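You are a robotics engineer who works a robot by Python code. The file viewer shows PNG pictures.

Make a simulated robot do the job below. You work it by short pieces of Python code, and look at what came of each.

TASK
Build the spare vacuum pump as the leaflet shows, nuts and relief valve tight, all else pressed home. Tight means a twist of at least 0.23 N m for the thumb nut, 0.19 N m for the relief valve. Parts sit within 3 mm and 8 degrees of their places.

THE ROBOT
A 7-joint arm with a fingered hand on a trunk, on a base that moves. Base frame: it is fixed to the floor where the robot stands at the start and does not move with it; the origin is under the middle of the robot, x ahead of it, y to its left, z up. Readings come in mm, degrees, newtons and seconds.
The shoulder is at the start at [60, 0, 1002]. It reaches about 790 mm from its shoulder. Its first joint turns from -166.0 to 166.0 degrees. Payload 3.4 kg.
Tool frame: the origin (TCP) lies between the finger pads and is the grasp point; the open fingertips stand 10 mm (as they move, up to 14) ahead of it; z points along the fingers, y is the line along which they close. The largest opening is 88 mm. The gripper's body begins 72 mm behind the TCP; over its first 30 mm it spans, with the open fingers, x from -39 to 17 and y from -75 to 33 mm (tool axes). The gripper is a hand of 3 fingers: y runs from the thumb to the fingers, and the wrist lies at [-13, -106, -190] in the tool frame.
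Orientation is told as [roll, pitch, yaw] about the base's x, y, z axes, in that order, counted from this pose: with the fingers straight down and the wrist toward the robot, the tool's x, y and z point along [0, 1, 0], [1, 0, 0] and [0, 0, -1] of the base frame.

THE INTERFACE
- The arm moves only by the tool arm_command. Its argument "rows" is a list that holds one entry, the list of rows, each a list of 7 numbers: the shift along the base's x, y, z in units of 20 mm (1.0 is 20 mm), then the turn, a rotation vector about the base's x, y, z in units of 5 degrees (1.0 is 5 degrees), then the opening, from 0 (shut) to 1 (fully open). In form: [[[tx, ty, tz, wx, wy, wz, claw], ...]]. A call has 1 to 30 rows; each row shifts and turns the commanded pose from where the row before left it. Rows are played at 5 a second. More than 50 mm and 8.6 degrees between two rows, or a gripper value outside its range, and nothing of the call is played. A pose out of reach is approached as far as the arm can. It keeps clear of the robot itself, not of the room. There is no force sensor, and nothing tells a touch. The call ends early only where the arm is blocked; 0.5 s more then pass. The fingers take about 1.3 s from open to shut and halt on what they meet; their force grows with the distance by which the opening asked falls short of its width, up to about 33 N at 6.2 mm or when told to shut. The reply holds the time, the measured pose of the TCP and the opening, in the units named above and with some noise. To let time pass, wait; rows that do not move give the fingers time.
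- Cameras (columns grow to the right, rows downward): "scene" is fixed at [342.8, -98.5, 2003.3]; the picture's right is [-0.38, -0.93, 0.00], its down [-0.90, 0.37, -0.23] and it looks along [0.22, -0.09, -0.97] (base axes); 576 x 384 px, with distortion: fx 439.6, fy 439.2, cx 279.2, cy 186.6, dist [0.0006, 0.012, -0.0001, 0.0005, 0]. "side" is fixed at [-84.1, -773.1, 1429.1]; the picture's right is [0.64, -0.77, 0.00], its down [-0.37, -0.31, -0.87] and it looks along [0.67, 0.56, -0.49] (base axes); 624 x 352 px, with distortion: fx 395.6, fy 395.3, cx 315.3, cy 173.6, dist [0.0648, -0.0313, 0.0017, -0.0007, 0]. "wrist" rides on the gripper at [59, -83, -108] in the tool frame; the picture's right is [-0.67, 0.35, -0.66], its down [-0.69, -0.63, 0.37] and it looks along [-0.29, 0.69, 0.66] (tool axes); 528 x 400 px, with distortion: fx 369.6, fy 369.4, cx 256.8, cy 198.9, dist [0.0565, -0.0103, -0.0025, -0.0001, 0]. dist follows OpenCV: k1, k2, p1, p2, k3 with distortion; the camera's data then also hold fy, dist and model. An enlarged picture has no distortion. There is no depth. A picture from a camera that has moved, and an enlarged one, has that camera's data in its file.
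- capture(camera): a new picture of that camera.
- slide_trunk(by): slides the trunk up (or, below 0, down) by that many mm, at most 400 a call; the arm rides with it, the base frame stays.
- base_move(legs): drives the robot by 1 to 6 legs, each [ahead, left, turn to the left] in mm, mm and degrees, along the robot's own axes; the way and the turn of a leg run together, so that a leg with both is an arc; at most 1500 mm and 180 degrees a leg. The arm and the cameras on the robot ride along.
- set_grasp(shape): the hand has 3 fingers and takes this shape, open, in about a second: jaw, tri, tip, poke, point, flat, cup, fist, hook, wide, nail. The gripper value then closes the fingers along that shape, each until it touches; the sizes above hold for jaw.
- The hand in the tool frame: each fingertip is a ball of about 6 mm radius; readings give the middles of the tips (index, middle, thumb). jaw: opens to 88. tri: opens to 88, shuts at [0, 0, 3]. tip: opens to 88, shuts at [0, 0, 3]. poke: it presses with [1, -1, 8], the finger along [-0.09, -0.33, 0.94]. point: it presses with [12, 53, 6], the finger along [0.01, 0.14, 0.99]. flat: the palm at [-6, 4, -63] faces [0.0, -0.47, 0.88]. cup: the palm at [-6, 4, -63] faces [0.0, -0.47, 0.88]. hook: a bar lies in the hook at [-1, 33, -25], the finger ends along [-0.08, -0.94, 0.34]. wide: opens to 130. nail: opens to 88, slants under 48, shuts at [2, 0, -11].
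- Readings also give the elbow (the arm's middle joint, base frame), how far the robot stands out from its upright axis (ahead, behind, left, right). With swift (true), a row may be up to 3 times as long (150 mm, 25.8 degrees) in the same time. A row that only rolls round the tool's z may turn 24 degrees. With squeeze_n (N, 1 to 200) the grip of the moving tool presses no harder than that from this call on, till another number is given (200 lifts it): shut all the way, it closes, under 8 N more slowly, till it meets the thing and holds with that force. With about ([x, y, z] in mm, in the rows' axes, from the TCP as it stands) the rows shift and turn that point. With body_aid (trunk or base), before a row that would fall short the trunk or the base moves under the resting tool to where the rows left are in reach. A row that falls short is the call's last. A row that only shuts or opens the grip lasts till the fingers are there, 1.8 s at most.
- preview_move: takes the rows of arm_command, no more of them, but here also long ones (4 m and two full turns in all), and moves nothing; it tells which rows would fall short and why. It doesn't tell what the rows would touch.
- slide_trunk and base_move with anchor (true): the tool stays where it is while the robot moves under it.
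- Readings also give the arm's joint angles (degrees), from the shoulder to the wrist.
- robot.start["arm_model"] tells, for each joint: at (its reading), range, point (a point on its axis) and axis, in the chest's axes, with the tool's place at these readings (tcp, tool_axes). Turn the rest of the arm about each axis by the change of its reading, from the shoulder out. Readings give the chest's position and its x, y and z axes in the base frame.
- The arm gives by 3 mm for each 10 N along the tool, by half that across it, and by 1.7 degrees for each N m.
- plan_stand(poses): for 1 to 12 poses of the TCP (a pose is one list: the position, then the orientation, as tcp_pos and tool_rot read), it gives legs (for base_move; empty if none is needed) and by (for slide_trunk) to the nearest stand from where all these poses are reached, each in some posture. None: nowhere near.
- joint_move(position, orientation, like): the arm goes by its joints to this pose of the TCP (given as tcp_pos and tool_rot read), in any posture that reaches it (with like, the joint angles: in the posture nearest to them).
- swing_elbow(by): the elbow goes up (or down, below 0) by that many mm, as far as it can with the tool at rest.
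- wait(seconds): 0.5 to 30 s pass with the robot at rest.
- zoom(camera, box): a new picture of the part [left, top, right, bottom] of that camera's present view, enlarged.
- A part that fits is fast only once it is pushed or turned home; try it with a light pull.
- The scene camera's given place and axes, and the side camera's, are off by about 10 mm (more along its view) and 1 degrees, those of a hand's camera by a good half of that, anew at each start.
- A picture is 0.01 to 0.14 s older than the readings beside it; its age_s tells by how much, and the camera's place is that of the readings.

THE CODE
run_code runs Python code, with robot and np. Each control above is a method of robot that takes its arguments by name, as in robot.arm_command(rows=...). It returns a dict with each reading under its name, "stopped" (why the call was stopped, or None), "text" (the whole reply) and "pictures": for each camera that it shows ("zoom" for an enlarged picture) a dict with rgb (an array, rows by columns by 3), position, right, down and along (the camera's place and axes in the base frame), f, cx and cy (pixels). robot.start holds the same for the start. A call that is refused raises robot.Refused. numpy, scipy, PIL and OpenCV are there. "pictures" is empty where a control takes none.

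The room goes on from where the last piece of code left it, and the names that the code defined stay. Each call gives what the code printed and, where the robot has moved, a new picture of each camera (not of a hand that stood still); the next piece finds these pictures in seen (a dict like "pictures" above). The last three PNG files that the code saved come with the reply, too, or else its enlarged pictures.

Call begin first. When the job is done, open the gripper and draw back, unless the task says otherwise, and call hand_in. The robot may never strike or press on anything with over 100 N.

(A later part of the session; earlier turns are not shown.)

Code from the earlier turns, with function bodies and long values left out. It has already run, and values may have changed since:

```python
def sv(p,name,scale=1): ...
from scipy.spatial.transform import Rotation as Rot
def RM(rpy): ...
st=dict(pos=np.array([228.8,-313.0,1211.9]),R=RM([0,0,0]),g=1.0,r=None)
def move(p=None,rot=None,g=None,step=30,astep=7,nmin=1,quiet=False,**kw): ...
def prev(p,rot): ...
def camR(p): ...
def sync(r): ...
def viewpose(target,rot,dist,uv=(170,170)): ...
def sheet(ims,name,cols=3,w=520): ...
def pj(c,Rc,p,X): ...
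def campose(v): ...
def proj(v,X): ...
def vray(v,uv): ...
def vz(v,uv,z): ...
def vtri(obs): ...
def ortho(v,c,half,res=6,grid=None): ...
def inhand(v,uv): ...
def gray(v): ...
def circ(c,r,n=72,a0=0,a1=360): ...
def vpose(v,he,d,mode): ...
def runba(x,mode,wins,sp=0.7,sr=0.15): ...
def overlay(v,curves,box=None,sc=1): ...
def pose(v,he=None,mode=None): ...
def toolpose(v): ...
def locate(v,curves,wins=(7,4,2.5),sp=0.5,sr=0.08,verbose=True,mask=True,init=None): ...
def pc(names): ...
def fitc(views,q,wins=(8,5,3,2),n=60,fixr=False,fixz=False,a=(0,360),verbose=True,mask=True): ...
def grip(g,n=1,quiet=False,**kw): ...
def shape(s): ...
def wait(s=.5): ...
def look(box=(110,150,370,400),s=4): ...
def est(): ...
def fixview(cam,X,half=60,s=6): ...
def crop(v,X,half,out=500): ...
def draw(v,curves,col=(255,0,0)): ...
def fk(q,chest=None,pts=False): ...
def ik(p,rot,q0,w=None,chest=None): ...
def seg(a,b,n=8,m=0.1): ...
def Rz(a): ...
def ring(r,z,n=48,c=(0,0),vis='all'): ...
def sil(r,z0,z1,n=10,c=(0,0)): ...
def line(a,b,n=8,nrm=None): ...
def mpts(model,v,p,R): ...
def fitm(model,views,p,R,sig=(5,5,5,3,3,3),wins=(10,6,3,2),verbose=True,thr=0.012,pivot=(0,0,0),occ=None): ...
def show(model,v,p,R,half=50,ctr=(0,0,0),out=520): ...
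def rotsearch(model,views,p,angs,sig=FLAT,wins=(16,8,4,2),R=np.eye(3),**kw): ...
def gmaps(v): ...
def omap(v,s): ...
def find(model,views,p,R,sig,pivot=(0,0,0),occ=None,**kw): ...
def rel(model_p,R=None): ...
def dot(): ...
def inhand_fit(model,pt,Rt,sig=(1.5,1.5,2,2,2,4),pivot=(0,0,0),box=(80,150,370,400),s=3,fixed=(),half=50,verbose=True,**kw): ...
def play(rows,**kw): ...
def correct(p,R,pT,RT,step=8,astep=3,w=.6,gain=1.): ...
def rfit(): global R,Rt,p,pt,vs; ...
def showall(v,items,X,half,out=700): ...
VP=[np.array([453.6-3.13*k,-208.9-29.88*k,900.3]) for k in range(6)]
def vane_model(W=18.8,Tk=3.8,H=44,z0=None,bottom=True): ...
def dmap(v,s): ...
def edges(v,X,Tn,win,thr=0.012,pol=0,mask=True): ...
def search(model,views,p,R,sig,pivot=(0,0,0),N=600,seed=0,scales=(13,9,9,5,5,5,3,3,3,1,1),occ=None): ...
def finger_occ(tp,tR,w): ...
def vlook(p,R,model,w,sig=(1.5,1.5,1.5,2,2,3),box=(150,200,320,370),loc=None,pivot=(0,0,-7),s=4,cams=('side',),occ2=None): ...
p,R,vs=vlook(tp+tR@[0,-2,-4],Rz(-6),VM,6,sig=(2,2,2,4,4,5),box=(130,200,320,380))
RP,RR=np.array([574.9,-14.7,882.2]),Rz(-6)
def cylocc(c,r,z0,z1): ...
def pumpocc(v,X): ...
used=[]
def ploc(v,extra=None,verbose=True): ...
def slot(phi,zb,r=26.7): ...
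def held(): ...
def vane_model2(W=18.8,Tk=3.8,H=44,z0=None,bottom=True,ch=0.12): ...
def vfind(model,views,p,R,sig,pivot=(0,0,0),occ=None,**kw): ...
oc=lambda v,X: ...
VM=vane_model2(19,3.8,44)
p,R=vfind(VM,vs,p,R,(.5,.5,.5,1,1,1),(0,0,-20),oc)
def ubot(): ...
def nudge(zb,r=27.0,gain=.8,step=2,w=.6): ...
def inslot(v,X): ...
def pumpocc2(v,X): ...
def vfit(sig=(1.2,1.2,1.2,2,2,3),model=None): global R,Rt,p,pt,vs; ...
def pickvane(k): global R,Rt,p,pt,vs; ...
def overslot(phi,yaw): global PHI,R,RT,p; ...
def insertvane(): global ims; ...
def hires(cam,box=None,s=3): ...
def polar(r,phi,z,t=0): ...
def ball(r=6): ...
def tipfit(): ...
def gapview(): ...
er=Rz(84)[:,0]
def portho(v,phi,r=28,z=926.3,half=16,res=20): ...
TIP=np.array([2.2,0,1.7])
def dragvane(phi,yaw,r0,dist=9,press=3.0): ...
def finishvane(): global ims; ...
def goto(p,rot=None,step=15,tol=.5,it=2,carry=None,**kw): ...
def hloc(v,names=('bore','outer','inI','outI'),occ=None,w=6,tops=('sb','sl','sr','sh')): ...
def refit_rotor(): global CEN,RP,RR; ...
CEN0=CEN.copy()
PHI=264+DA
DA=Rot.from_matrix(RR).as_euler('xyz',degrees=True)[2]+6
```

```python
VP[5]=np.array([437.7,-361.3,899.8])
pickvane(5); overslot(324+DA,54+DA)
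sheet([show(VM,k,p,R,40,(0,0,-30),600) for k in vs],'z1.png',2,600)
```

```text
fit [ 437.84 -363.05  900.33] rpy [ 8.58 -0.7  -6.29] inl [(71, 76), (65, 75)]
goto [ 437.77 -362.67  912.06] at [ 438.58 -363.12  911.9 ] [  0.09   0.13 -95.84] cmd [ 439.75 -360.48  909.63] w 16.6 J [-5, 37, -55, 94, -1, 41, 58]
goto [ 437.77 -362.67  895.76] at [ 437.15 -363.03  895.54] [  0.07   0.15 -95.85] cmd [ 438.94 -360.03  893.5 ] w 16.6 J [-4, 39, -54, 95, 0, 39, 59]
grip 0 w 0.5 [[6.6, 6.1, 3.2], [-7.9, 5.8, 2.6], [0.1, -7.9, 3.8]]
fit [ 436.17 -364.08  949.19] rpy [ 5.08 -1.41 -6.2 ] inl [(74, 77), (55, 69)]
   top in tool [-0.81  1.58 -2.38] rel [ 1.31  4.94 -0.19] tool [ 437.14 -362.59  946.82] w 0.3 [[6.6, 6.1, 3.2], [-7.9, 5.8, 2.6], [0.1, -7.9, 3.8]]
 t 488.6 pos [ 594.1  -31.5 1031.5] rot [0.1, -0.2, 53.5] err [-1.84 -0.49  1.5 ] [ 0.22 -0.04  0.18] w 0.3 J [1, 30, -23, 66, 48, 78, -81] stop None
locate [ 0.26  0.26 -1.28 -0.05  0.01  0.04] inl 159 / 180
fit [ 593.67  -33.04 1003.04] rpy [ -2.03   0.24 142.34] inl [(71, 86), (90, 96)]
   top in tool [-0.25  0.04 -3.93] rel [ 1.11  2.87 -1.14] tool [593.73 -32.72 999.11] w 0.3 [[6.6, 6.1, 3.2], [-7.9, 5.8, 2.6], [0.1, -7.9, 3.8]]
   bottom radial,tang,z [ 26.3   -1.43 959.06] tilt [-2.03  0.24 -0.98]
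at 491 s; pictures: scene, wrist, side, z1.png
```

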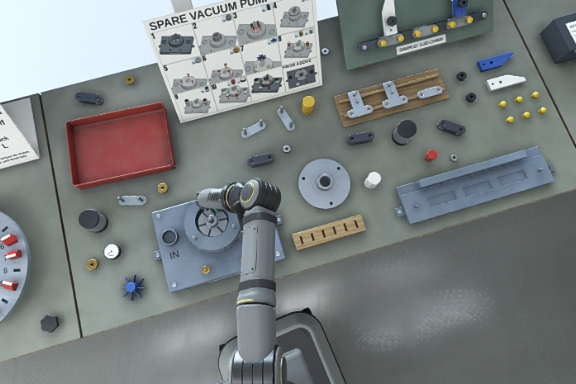

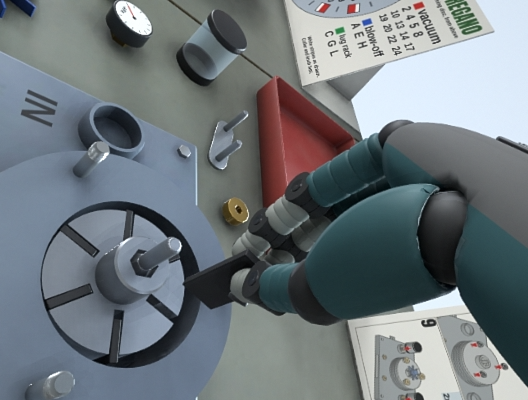

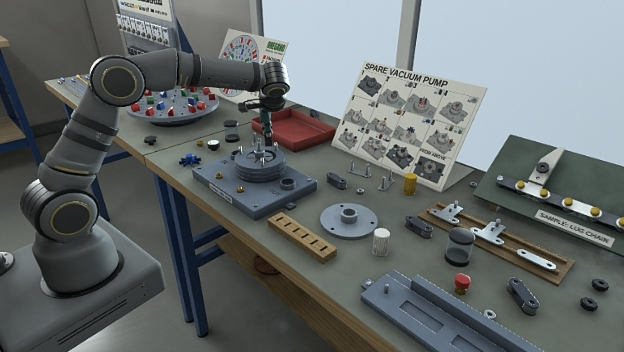

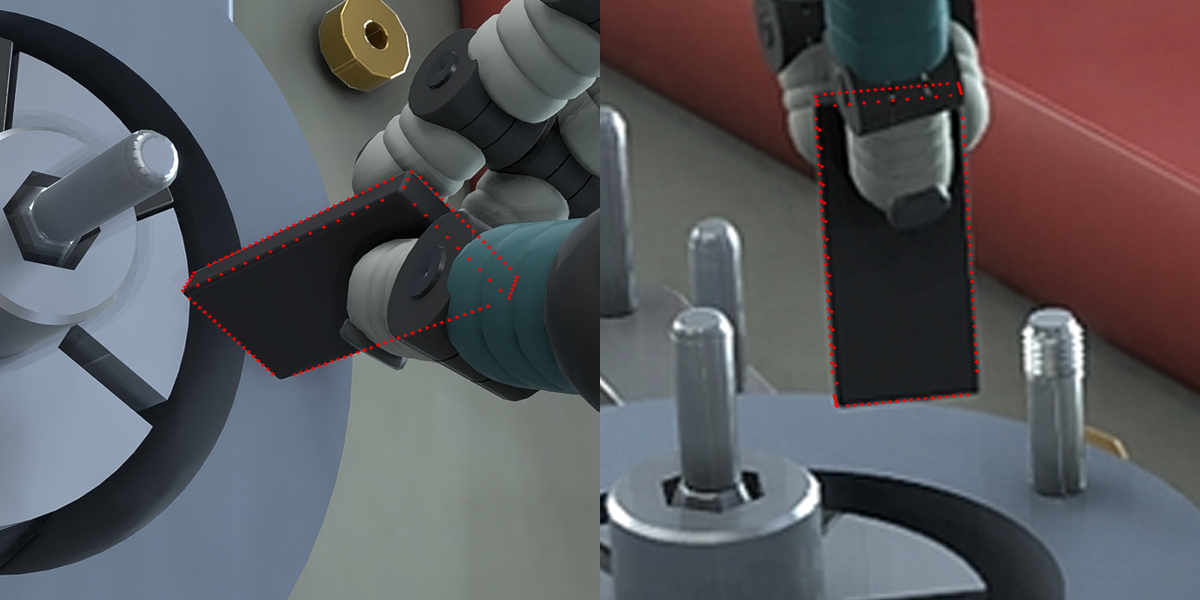

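```python
insertvane(); used[-1]=324
```

```text
locate [-1.14  0.64  0.76  0.03  0.01  0.03] inl 141 / 163
fit [597.   -30.26 979.89] rpy [  0.19   0.32 143.8 ] inl [(61, 73), (85, 92)]
   top in tool [-0.05  0.23 -3.78] rel [ 0.64  2.99 -0.83] tool [596.99 -30.31 976.11] w 0.3 [[6.6, 6.1, 3.2], [-7.9, 5.8, 2.6], [0.1, -7.9, 3.8]]
   bottom radial,tang,z [ 27.34   1.09 935.89] tilt [0.19 0.32 0.49]
locate [ 0.17  1.1  -0.66  0.03 -0.01  0.04] inl 135 / 161
fit [596.31 -31.49 975.31] rpy [ -0.27   0.09 143.14] inl [(68, 73), (91, 95)]
   top in tool [-0.12  0.27 -3.68] rel [ 0.73  2.99 -0.94] tool [596.22 -31.5  971.62] w 0.3 [[6.6, 6.1, 3.2], [-7.9, 5.8, 2.6], [0.1, -7.9, 3.8]]
   bottom radial,tang,z [ 27.35   0.04 931.3 ] tilt [-0.27  0.09 -0.18]
locate [-0.13 -0.19 -0.4  -0.01 -0.03  0.04] inl 133 / 165
fit [595.78 -31.8  968.32] rpy [ -1.34   0.32 143.5 ] inl [(41, 54), (61, 70)]
   top in tool [ 0.05 -0.4  -4.31] rel [ 0.52  1.9  -0.59] tool [596.25 -31.35 964.05] w 0.3 [[6.6, 6.1, 3.2], [-7.9, 5.8, 2.6], [0.1, -7.9, 3.8]]
   bottom radial,tang,z [ 27.28   0.3  924.33] tilt [-1.34  0.32  0.18]
locate [ 0.15 -0.09  0.7  -0.   -0.02  0.04] inl 112 / 133
fit [595.36 -31.9  957.46] rpy [ -1.15  -0.53 146.32] inl [(30, 38), (41, 51)]
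   top in tool [-0.21  0.09 -4.05] rel [1.55 2.07 2.19] tool [595.33 -31.69 953.41] w 0.3 [[6.6, 6.1, 3.2], [-7.9, 5.8, 2.6], [0.1, -7.9, 3.8]]
   bottom radial,tang,z [ 26.3   -0.2  913.46] tilt [-1.15 -0.53  3.  ]
 t 499.9 pos [596.1 -31.9 940.7] rot [-0.9, -3.2, 54.2] err [-1.54 -2.11  4.03] [-0.02 -0.08  0.31] w 0.3 J [3, 32, -19, 81, 54, 65, -96] stop None
grip 0.12 w 7.2 [[7.0, 11.0, 4.1], [-6.9, 11.5, 3.1], [-1.2, -12.1, 3.1]]
grip 0.3 w 26.0 [[7.2, 18.5, 3.7], [-7.1, 19.0, 3.2], [-0.2, -19.4, 2.5]]
grip 0.17 w 12.6 [[6.3, 11.1, 2.8], [-6.9, 11.8, 2.7], [0.6, -11.3, 2.2]]
 t 506.7 pos [ 561.   -40.8 1022.4] rot [0.1, 0.0, 54.0] err [-2.83 -2.6   2.4 ] [0.06 0.08 0.12] w 15.5 J [2, 23, -21, 78, 46, 75, -86] stop None
locate [ 0.35  0.74 -0.71 -0.02  0.08  0.06] inl 301 / 324
at 507 s; pictures: scene, wrist, side, z1.png
```

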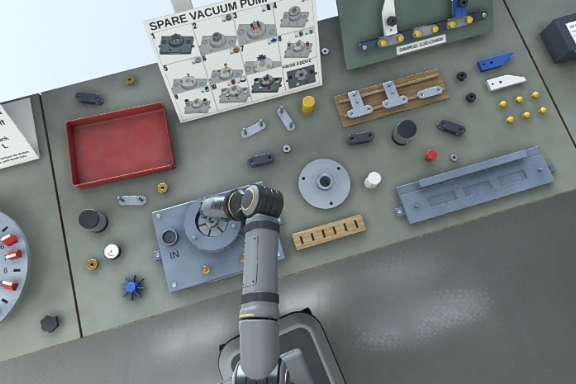

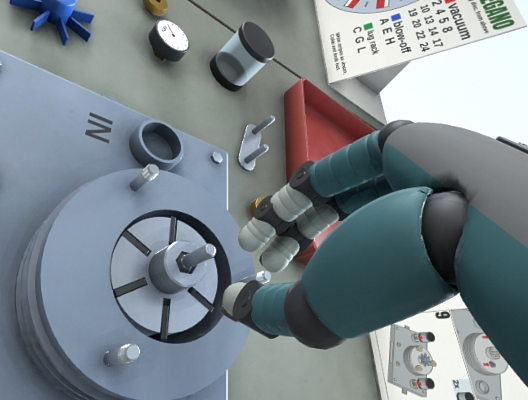

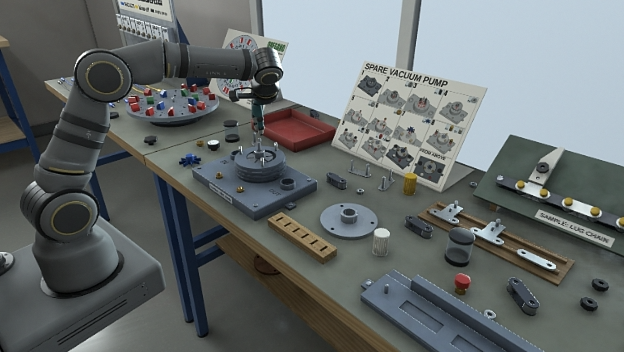

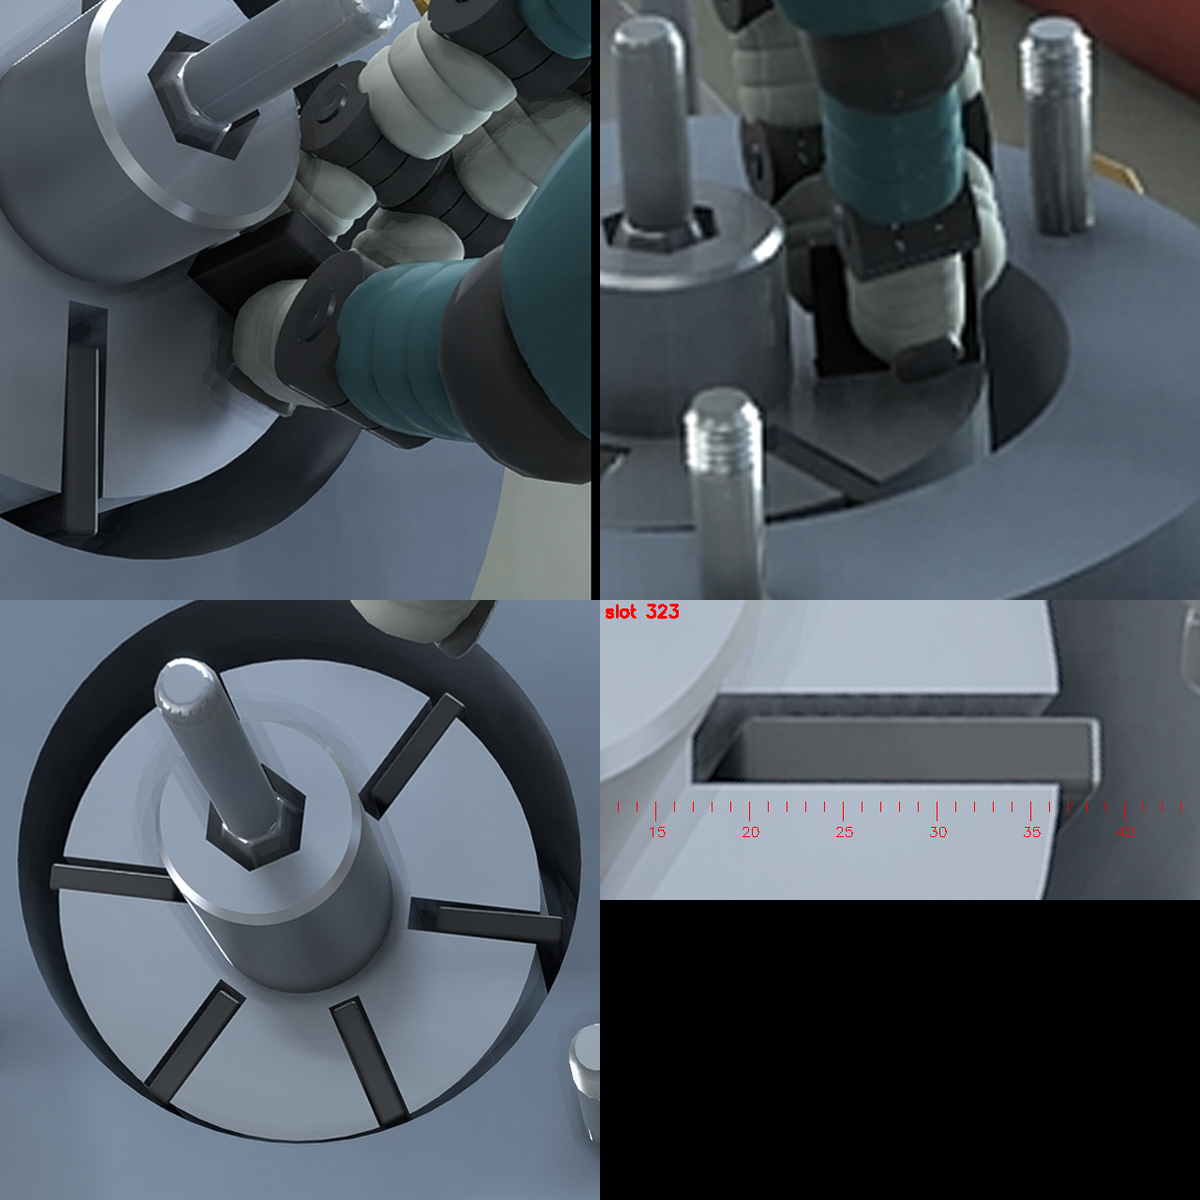

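```python
CEN=CEN0.copy()
move(st['pos']+[0,0,15],quiet=True); shape('poke'); wait(1)
dragvane(263.4,84,40,11,3.5); dragvane(323.4,65,40.5,10,3.5)
move([565,-55,1015],[-15,10,60],step=15); wait()
v=look((20,60,290,400),5); hloc(v); s_=fixview('scene',[*CEN,930],50)
sheet([portho(v,a-.6) for a in used],'z1.png',2,640)
```

```text
poke 0.0 [[2.2, 2.7, 3.2], [-8.1, -1.9, -35.4], [8.7, 0.5, -32.0]]
[ 2.34  2.84 -3.19]
[-0.73  0.51 -2.81]
[572.9, -42.5, 935.2] [575.23 -40.69 927.67] [1.5, 4.9, 4.0]
[ 2.    1.68 -2.  ]
[ 0.22 -0.07 -2.72]
[602.5, -34.4, 933.3] [603.49 -32.29 927.38] [2.1, -0.5, 2.4]
 t 542.6 pos [ 563.5  -56.3 1019.5] rot [-14.9, 10.1, 60.5] err [-1.5 -1.3  4.5] [-0.04  0.14  0.48] w 0.0 J [-6, 18, -26, 84, 35, 65, -94] stop None
locate [ 0.39  0.34 -0.8  -0.04  0.05  0.04] inl 236 / 248
at 543 s; pictures: scene, wrist, side, z1.png
```

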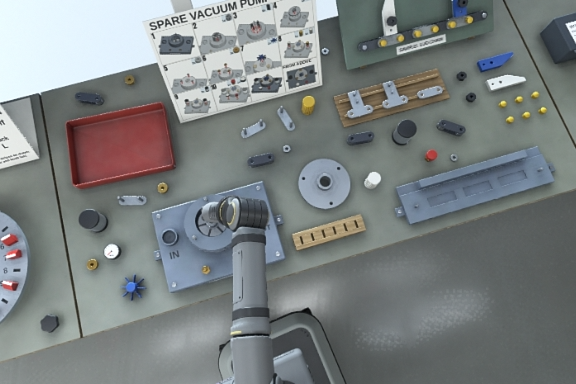

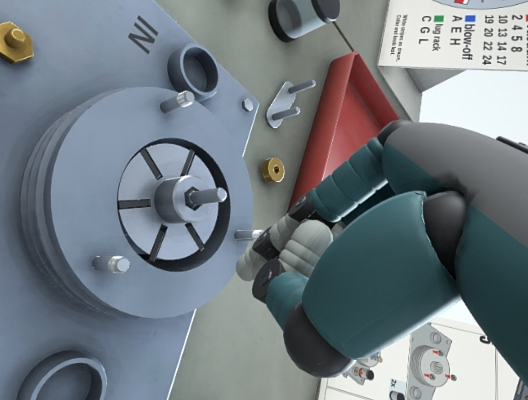

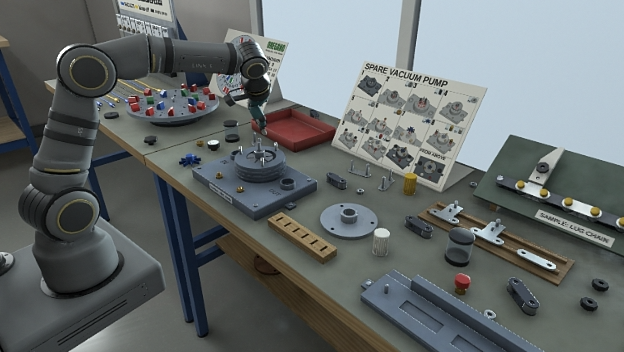

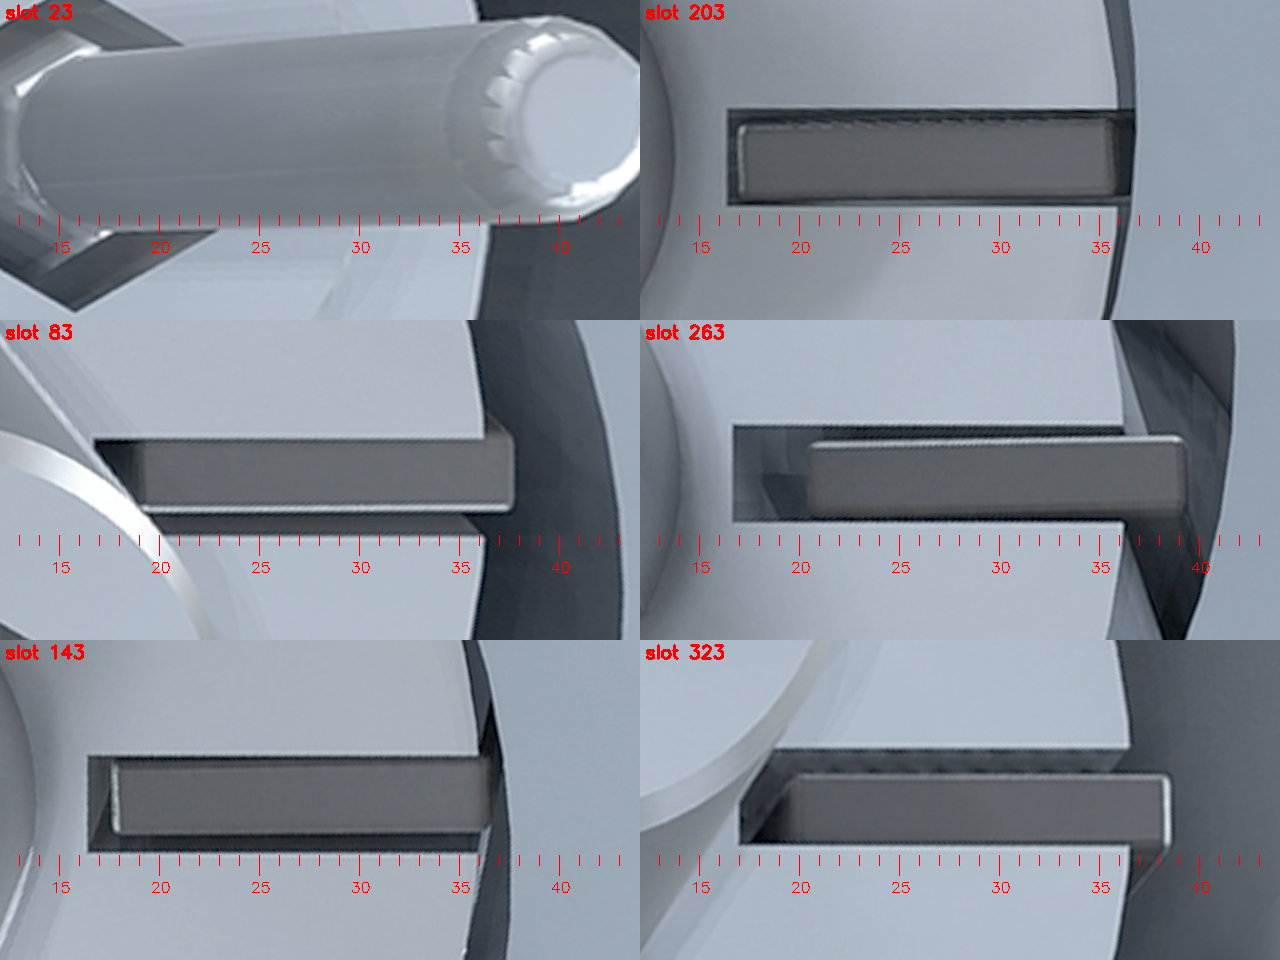

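```python
def hover(phi,yaw,r0,lean=10):
    global er,PHI
    PHI=phi; Rr=Rot.from_rotvec(Rz(phi)@[0,lean,0],degrees=True).as_matrix()@RM([0,0,yaw]); er=Rz(phi)[:,0]
    if np.linalg.norm(st['pos']-polar(r0,phi,937))>25 or np.linalg.norm(Rr-st['R'])>.05:
        move([*st['pos'][:2],max(1015,st['pos'][2])],quiet=True); move(polar(r0,phi,1015)-Rr@TIP,Rr,step=20,quiet=True)
    move(polar(r0,phi,937)-Rr@TIP,step=12,quiet=True); wait()
    for i in range(3):
        b,v,d=tipfit(); e=polar(r0,phi,936)-b
        if np.linalg.norm(e[:2])<.5 or i==2: break
        move(st['pos']+.8*e,quiet=True); wait(.6)
    return b
def tipfit():
    v=look((70,190,330,400),4); ploc(v,verbose=False); tp,tR=toolpose(v); d=fixview('side',tp,45)
    b,_=find(ball(5.9),[v,d],tp+tR@np.array(st['r']['fingertips'][0]),np.eye(3),(1,1,1,.01,.01,.01),verbose=False); print('tip in tool',tR.T@(b-tp),st['r']['fingertips'][0],'polar',Rz(PHI).T@(b-[*CEN,0]),'dz',round(tp[2]-st['pos'][2],1))
    return b,v,d
def snap():
    b,v,d=tipfit(); X=polar(30,PHI,928)
    return np.concatenate([crop(v,X,20,320)['rgb'],crop(d,X,20,320)['rgb']],0)
b=hover(263.4,84,38.5); ims=[]
for dz in (-3,-1.5,-1.5):
    move(st['pos']+[0,0,dz],step=1,quiet=True); wait(); ims.append(snap())
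for i in range(6):
    move(st['pos']-1.2*er,step=.6,quiet=True); wait(); ims.append(snap())
move(st['pos']+[0,0,12],step=2,quiet=True); wait(); ims.append(snap())
sheet(ims,'z1.png',5,320)
```

```text
tip in tool [1.69 0.79 2.61] [1.6, 1.5, 3.2] polar [ 38.71  -1.4  939.51] dz 3.3
tip in tool [1.55 0.98 2.86] [1.6, 1.5, 3.2] polar [ 38.53   0.55 936.41] dz 3.2
tip in tool [1.48 1.07 2.99] [1.6, 1.5, 3.2] polar [ 38.41   0.62 936.34] dz 3.6
tip in tool [1.68 0.78 2.61] [1.6, 1.5, 3.2] polar [ 37.95  -0.59 933.78] dz 3.7
tip in tool [1.16 1.52 3.57] [1.6, 1.5, 3.2] polar [ 38.04   0.57 931.63] dz 3.8
tip in tool [ 1.54 -0.97  2.04] [2.2, -1.7, 1.7] polar [ 39.91   0.   931.93] dz 4.6
tip in tool [ 1.41 -1.17  2.33] [2.2, -1.7, 1.7] polar [ 39.44   0.06 931.59] dz 4.5
tip in tool [0.72 1.83 3.66] [1.6, 1.4, 2.2] polar [ 35.77   0.44 931.04] dz 4.8
tip in tool [0.93 2.44 3.07] [0.7, 2.4, 3.2] polar [ 34.46   0.05 932.28] dz 5.4
tip in tool [1.02 2.36 2.9 ] [0.8, 2.0, 3.1] polar [ 33.27  -0.08 932.32] dz 5.2
tip in tool [0.99 2.49 2.9 ] [0.3, 2.9, 2.7] polar [ 31.77  -0.01 932.41] dz 5.3
tip in tool [1.08 2.4  2.73] [0.3, 2.9, 2.7] polar [ 30.65   0.   932.45] dz 5.2
tip in tool [1.54 0.31 1.85] [2.9, 0.2, 2.1] polar [ 32.63  -0.23 943.18] dz 3.4
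at 564 s; pictures: scene, wrist, side, z1.png
```

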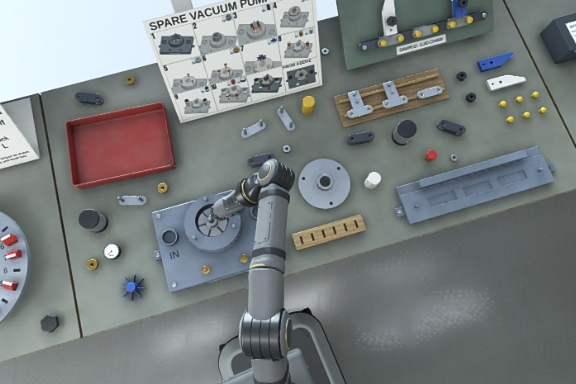

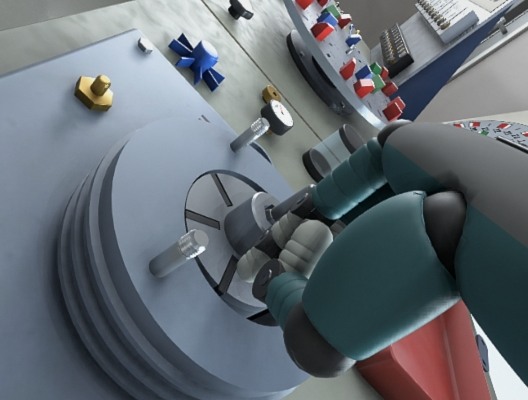

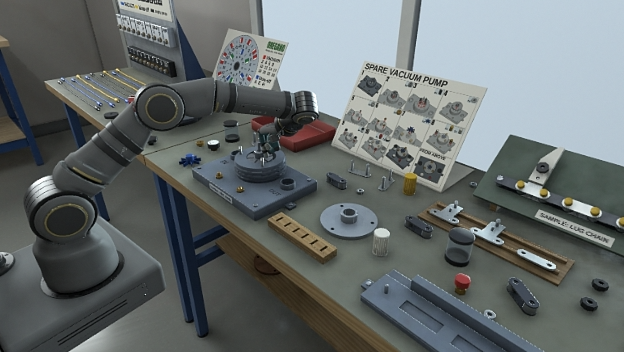

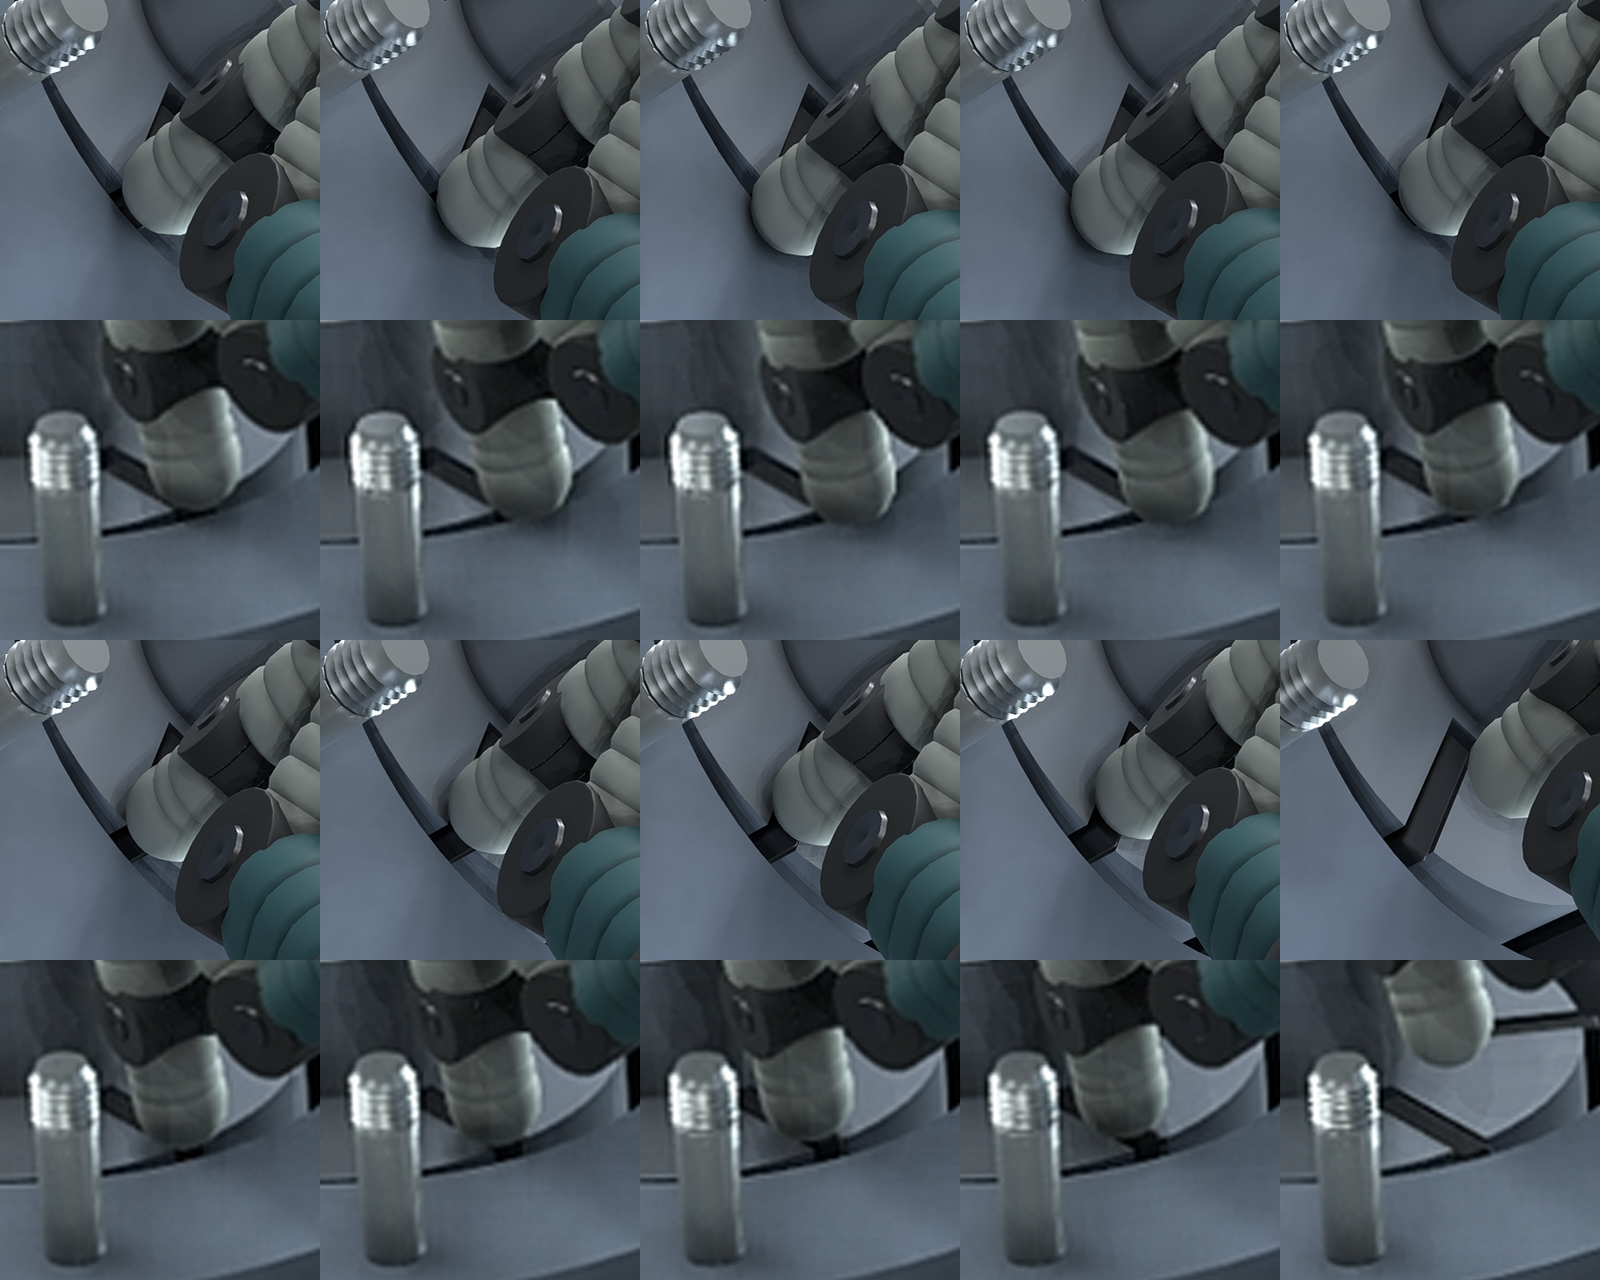

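```python
def lightdrag(phi,yaw,r0,zc=930.3):
    b=hover(phi,yaw,r0)
    move(st['pos']+[0,0,zc-b[2]],step=1,quiet=True); wait(); tipfit()
    for i in range(3):
        move(st['pos']-2.2*er,step=.55,quiet=True); wait(); tipfit()
    move(st['pos']+[0,0,8],step=2,quiet=True); move(st['pos']+5*er+[0,0,70],step=12,quiet=True)
move(st['pos']+5*er+[0,0,70],step=12,quiet=True)
lightdrag(323.4,65,39.3)
def vcheck():
    move([575,-60,1015],[-15,22,60],step=15); wait()
    v=look((20,60,290,400),5); hloc(v)
    sheet([portho(v,a-.6) for a in used],'z1.png',2,640)
vcheck()
```

```text
tip in tool [1.42 0.38 1.97] [2.9, 0.2, 2.1] polar [ 39.98  -1.16 940.73] dz 4.1
tip in tool [1.45 0.37 1.93] [2.9, 0.2, 2.1] polar [ 38.64  -0.04 937.2 ] dz 4.3
tip in tool [1.43 0.31 1.89] [2.9, 0.2, 2.1] polar [ 39.46   0.63 936.54] dz 4.6
tip in tool [1.41 0.49 2.1 ] [2.9, 0.2, 2.1] polar [ 38.99   0.29 933.35] dz 7.8
tip in tool [1.38 0.55 2.15] [2.4, 0.9, 1.1] polar [ 38.71   0.09 933.3 ] dz 7.9
tip in tool [1.59 0.44 1.98] [2.4, 0.9, 1.1] polar [ 36.77   0.47 933.63] dz 8.0
tip in tool [1.21 0.7  2.47] [2.4, 0.7, 2.1] polar [ 33.17   0.37 931.61] dz 6.5
 t 584.9 pos [ 574.3  -61.1 1019.5] rot [-14.9, 22.0, 60.4] err [-0.7 -1.1  4.5] [0.05 0.08 0.36] w 0.0 J [-16, 26, -36, 74, 29, 71, -89] stop None
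locate [ 0.62 -0.34 -0.49  0.03  0.04  0.  ] inl 193 / 205
at 585 s; pictures: scene, wrist, side, z1.png
```

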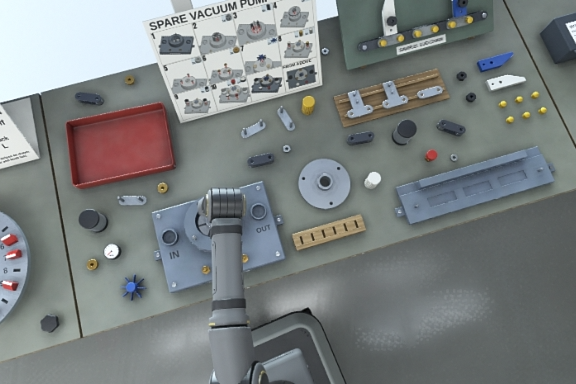

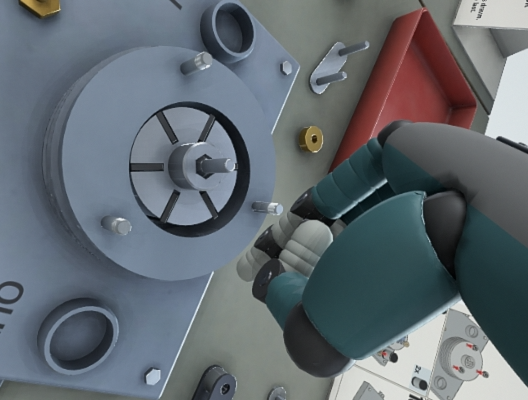

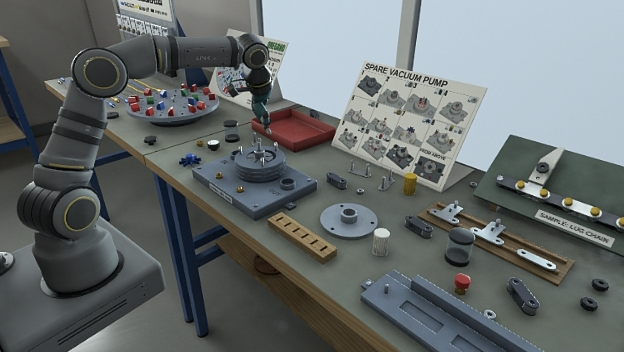

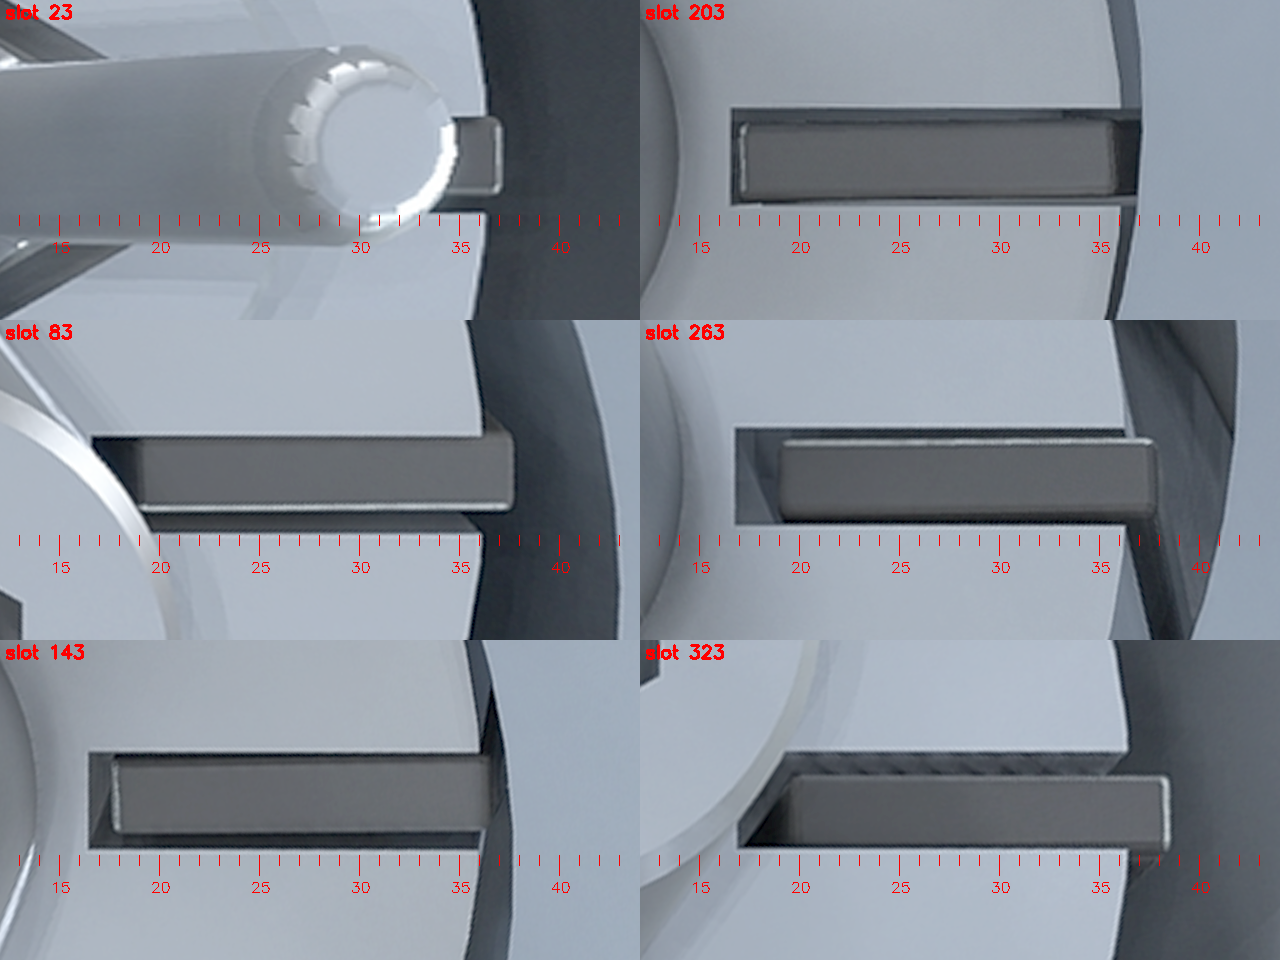

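```python
move([600,-30,1030],[0,0,0],step=20,quiet=True)
lightdrag(323.4,-80,39.5); lightdrag(83.4,-96,38.8)
move([560,0,1012],[0,20,-80],step=15); wait()
v=look((20,60,290,400),5); hloc(v)
sheet([portho(v,a-.6) for a in used],'z1.png',2,640)
```

```text
tip in tool [1.44 0.63 2.32] [2.1, 0.4, 2.1] polar [ 39.03  -1.47 940.77] dz 4.4
tip in tool [ 1.88 -0.04  1.4 ] [2.1, 0.4, 2.1] polar [ 40.17  -0.56 937.25] dz 3.7
tip in tool [1.84 0.01 1.47] [2.1, 0.4, 2.1] polar [ 39.78  -0.   935.83] dz 3.4
tip in tool [ 2.23 -1.58  0.7 ] [2.1, -0.4, 1.6] polar [ 39.21   1.31 932.65] dz 4.8
tip in tool [0.76 2.15 3.7 ] [2.4, 1.4, 3.1] polar [ 38.45  -1.43 929.39] dz 4.8
tip in tool [0.92 1.84 3.61] [2.4, 1.4, 3.1] polar [ 37.4   -1.2  929.35] dz 4.7
tip in tool [1.27 0.95 2.73] [2.4, 1.4, 3.1] polar [ 36.57  -0.68 931.33] dz 5.7
tip in tool [1.34 1.42 3.2 ] [1.8, 0.3, 2.7] polar [ 35.6    0.65 940.34] dz 4.6
tip in tool [1.54 0.92 2.61] [1.8, 0.3, 2.7] polar [ 38.8   -0.9  937.28] dz 4.5
tip in tool [1.77 0.68 2.26] [1.8, 0.3, 2.7] polar [ 38.49   0.44 937.38] dz 5.3
tip in tool [ 1.84 -0.93  1.65] [2.5, -0.4, 1.4] polar [ 40.24   0.72 932.48] dz 7.2
tip in tool [ 1.94 -1.53  1.44] [2.5, -0.4, 1.4] polar [ 39.84   0.92 932.5 ] dz 7.1
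tip in tool [1.22 1.34 2.87] [2.4, 2.5, 2.5] polar [ 35.58   1.46 931.73] dz 7.2
tip in tool [0.89 2.87 3.46] [0.5, 3.0, 3.5] polar [ 31.09   1.68 931.68] dz 7.5
 t 626.2 pos [ 558.9   -0.9 1016.8] rot [0.4, 19.9, -79.4] err [-1.1 -0.9  4.8] [-0.03 -0.39  0.46] w 0.0 J [-46, 41, -71, 72, 24, 84, 62] stop None
locate [-0.57 -0.01 -0.18  0.01  0.06 -0.01] inl 177 / 188
at 627 s; pictures: scene, wrist, side, z1.png
```

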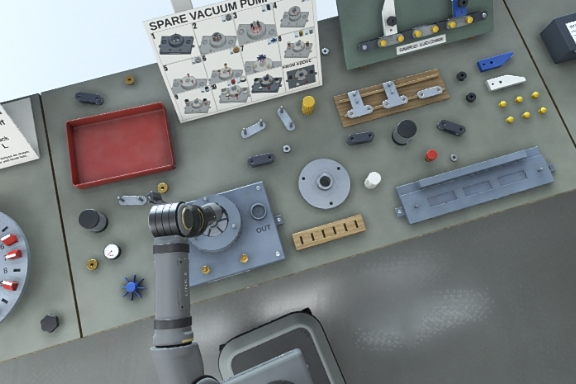

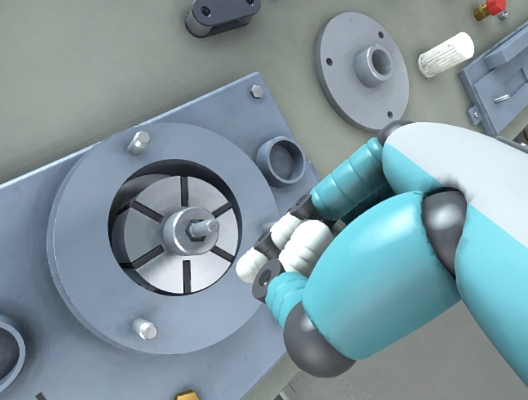

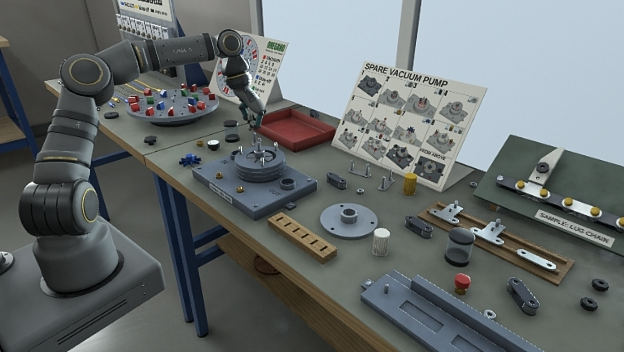

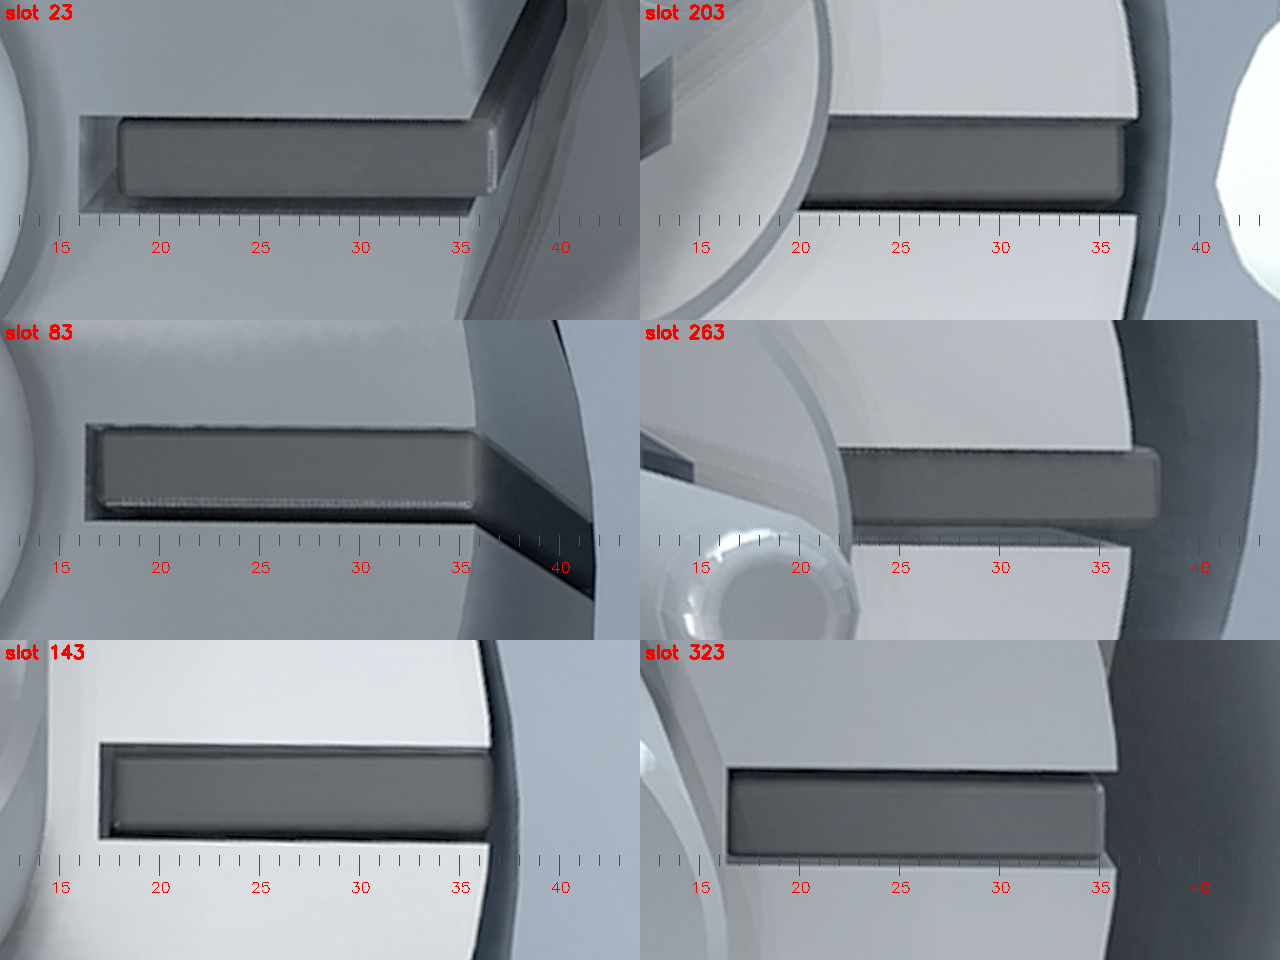

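```python
def resync():
    a,b=est(); st['pos']=a; st['R']=b
resync()
move([570,-30,1030],[0,0,0],step=20,quiet=True)
lightdrag(263.4,84,39,zc=930.6); vcheck()
```

```text
tip in tool [1.53 0.22 2.08] [2.0, -0.5, 1.7] polar [ 38.34   0.97 937.23] dz 0.6
tip in tool [ 1.87 -0.26  1.43] [2.0, -0.5, 1.7] polar [ 40.23  -0.51 936.48] dz 0.2
tip in tool [ 1.71 -0.03  1.75] [2.0, -0.5, 1.7] polar [ 38.4   -0.07 935.47] dz -0.1
tip in tool [ 1.66 -0.98  2.06] [2.4, -0.9, 1.7] polar [ 38.46   0.01 931.99] dz 1.8
tip in tool [ 0.99 -0.16  3.24] [1.7, 1.0, 1.3] polar [ 36.4    0.9  931.27] dz 2.1
tip in tool [1.12 1.54 2.84] [2.1, 0.5, 3.2] polar [ 33.68   0.6  932.35] dz 2.4
tip in tool [1.12 2.03 2.89] [0.6, 2.1, 3.3] polar [ 31.19   0.73 932.32] dz 2.4
 t 649.2 pos [ 576.2  -60.9 1015.6] rot [-15.1, 21.8, 59.8] err [ 1.2 -0.9  0.6] [ 0.13 -0.18 -0.16] w 0.0 J [-23, 29, -47, 74, 35, 72, -92] stop None
locate [0.78 0.33 0.68 0.01 0.08 0.03] inl 195 / 205
at 650 s; pictures: scene, wrist, side, z1.png
```

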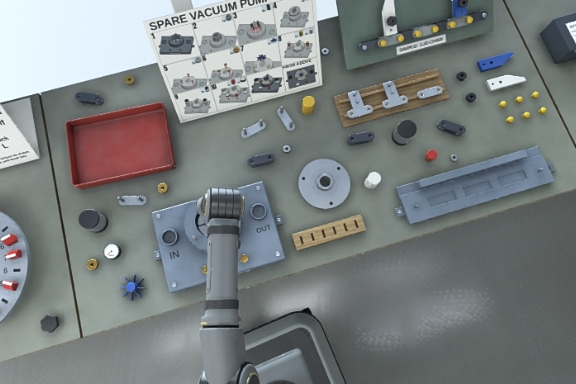

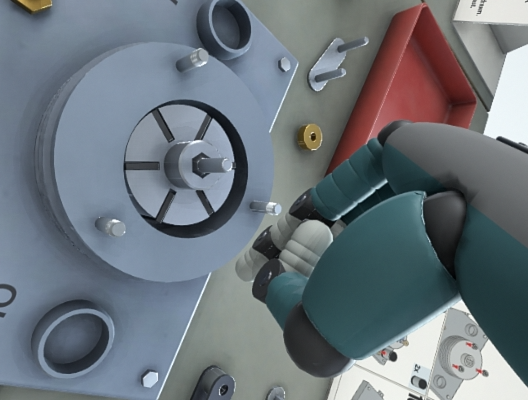

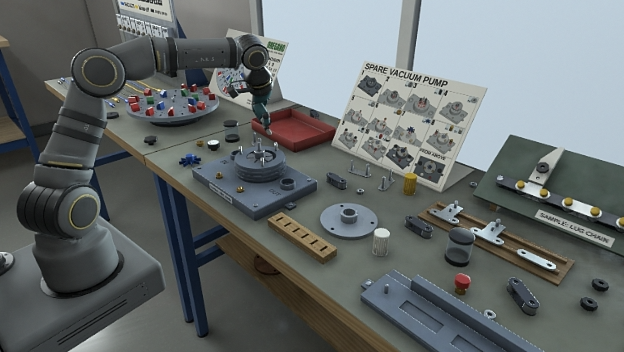

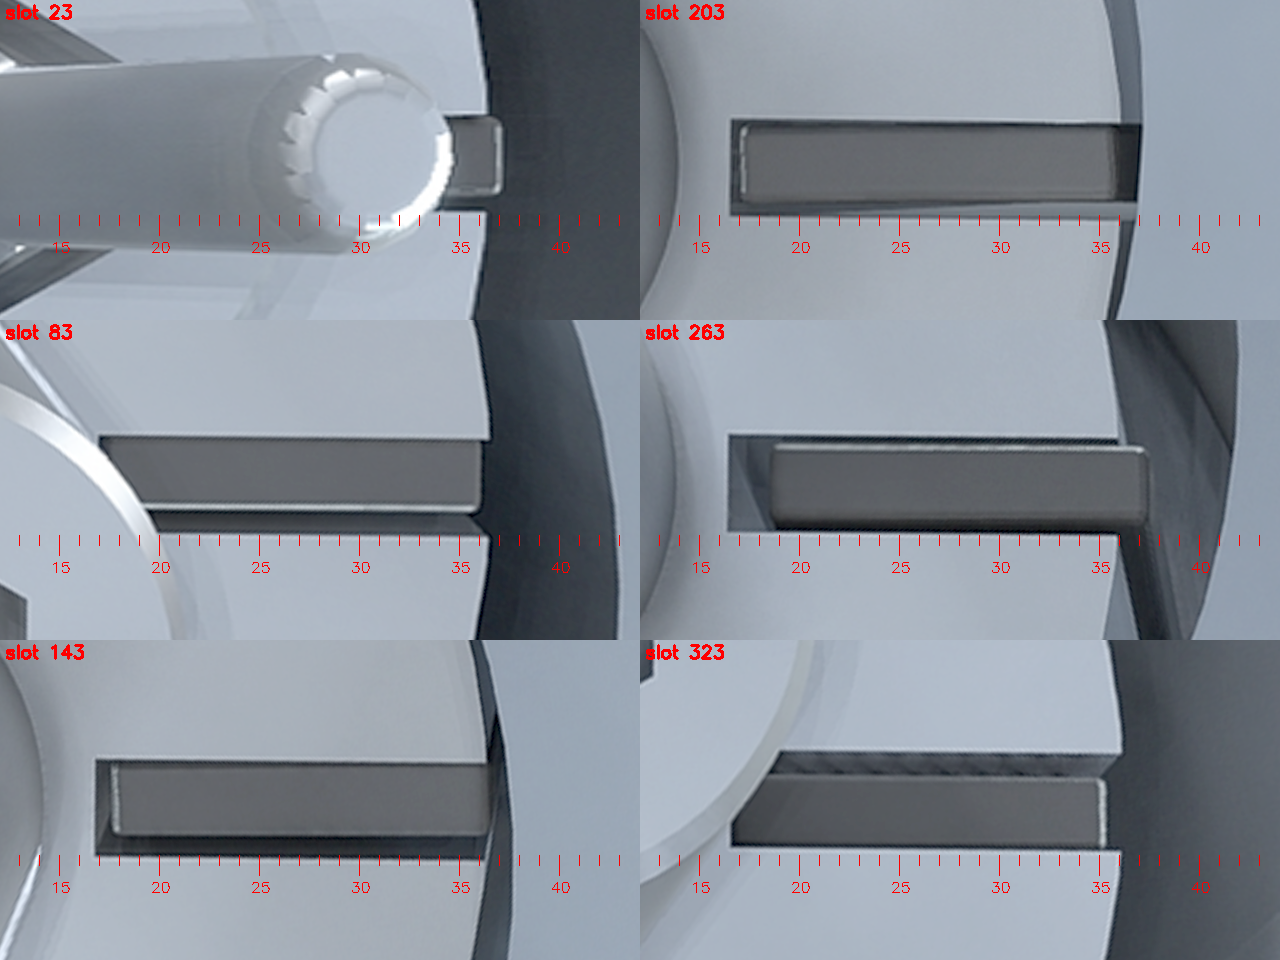

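```python
lightdrag(263.4,84,40,zc=930.2); vcheck()
cs_=fixview('scene',[573,-328,860],90); cd_=fixview('side',[573,-328,860],90)
sv(ortho(cs_,[573.5,-328,860.2],80,5,10),'z2.png')
```

```text
tip in tool [ 2.13 -0.05  1.86] [1.7, -0.3, 2.7] polar [ 39.7    1.51 937.92] dz 1.1
tip in tool [ 2.16 -0.08  1.83] [1.7, -0.3, 2.7] polar [ 40.27   0.08 936.37] dz 1.0
tip in tool [ 1.79 -1.7   1.36] [1.4, -1.1, 1.6] polar [ 41.75  -0.09 932.12] dz 2.8
tip in tool [ 1.71 -0.44  1.47] [0.9, -0.6, 3.1] polar [ 39.96  -0.13 931.89] dz 2.4
tip in tool [ 1.82 -1.02  1.52] [1.8, -0.4, 1.9] polar [ 39.4   -0.14 932.12] dz 2.8
tip in tool [ 1.82 -1.4   1.48] [1.4, -1.3, 1.5] polar [ 39.04   0.1  931.95] dz 2.7
 t 667.4 pos [ 578.3  -61.8 1016.4] rot [-15.2, 22.0, 59.7] err [ 3.3 -1.8  1.4] [-0.09 -0.16 -0.23] w 0.0 J [-24, 29, -48, 74, 36, 72, -92] stop None
locate [-0.13  0.85  0.43  0.02  0.04  0.03] inl 189 / 202
at 668 s; pictures: scene, wrist, side, z1.png, z2.png
```

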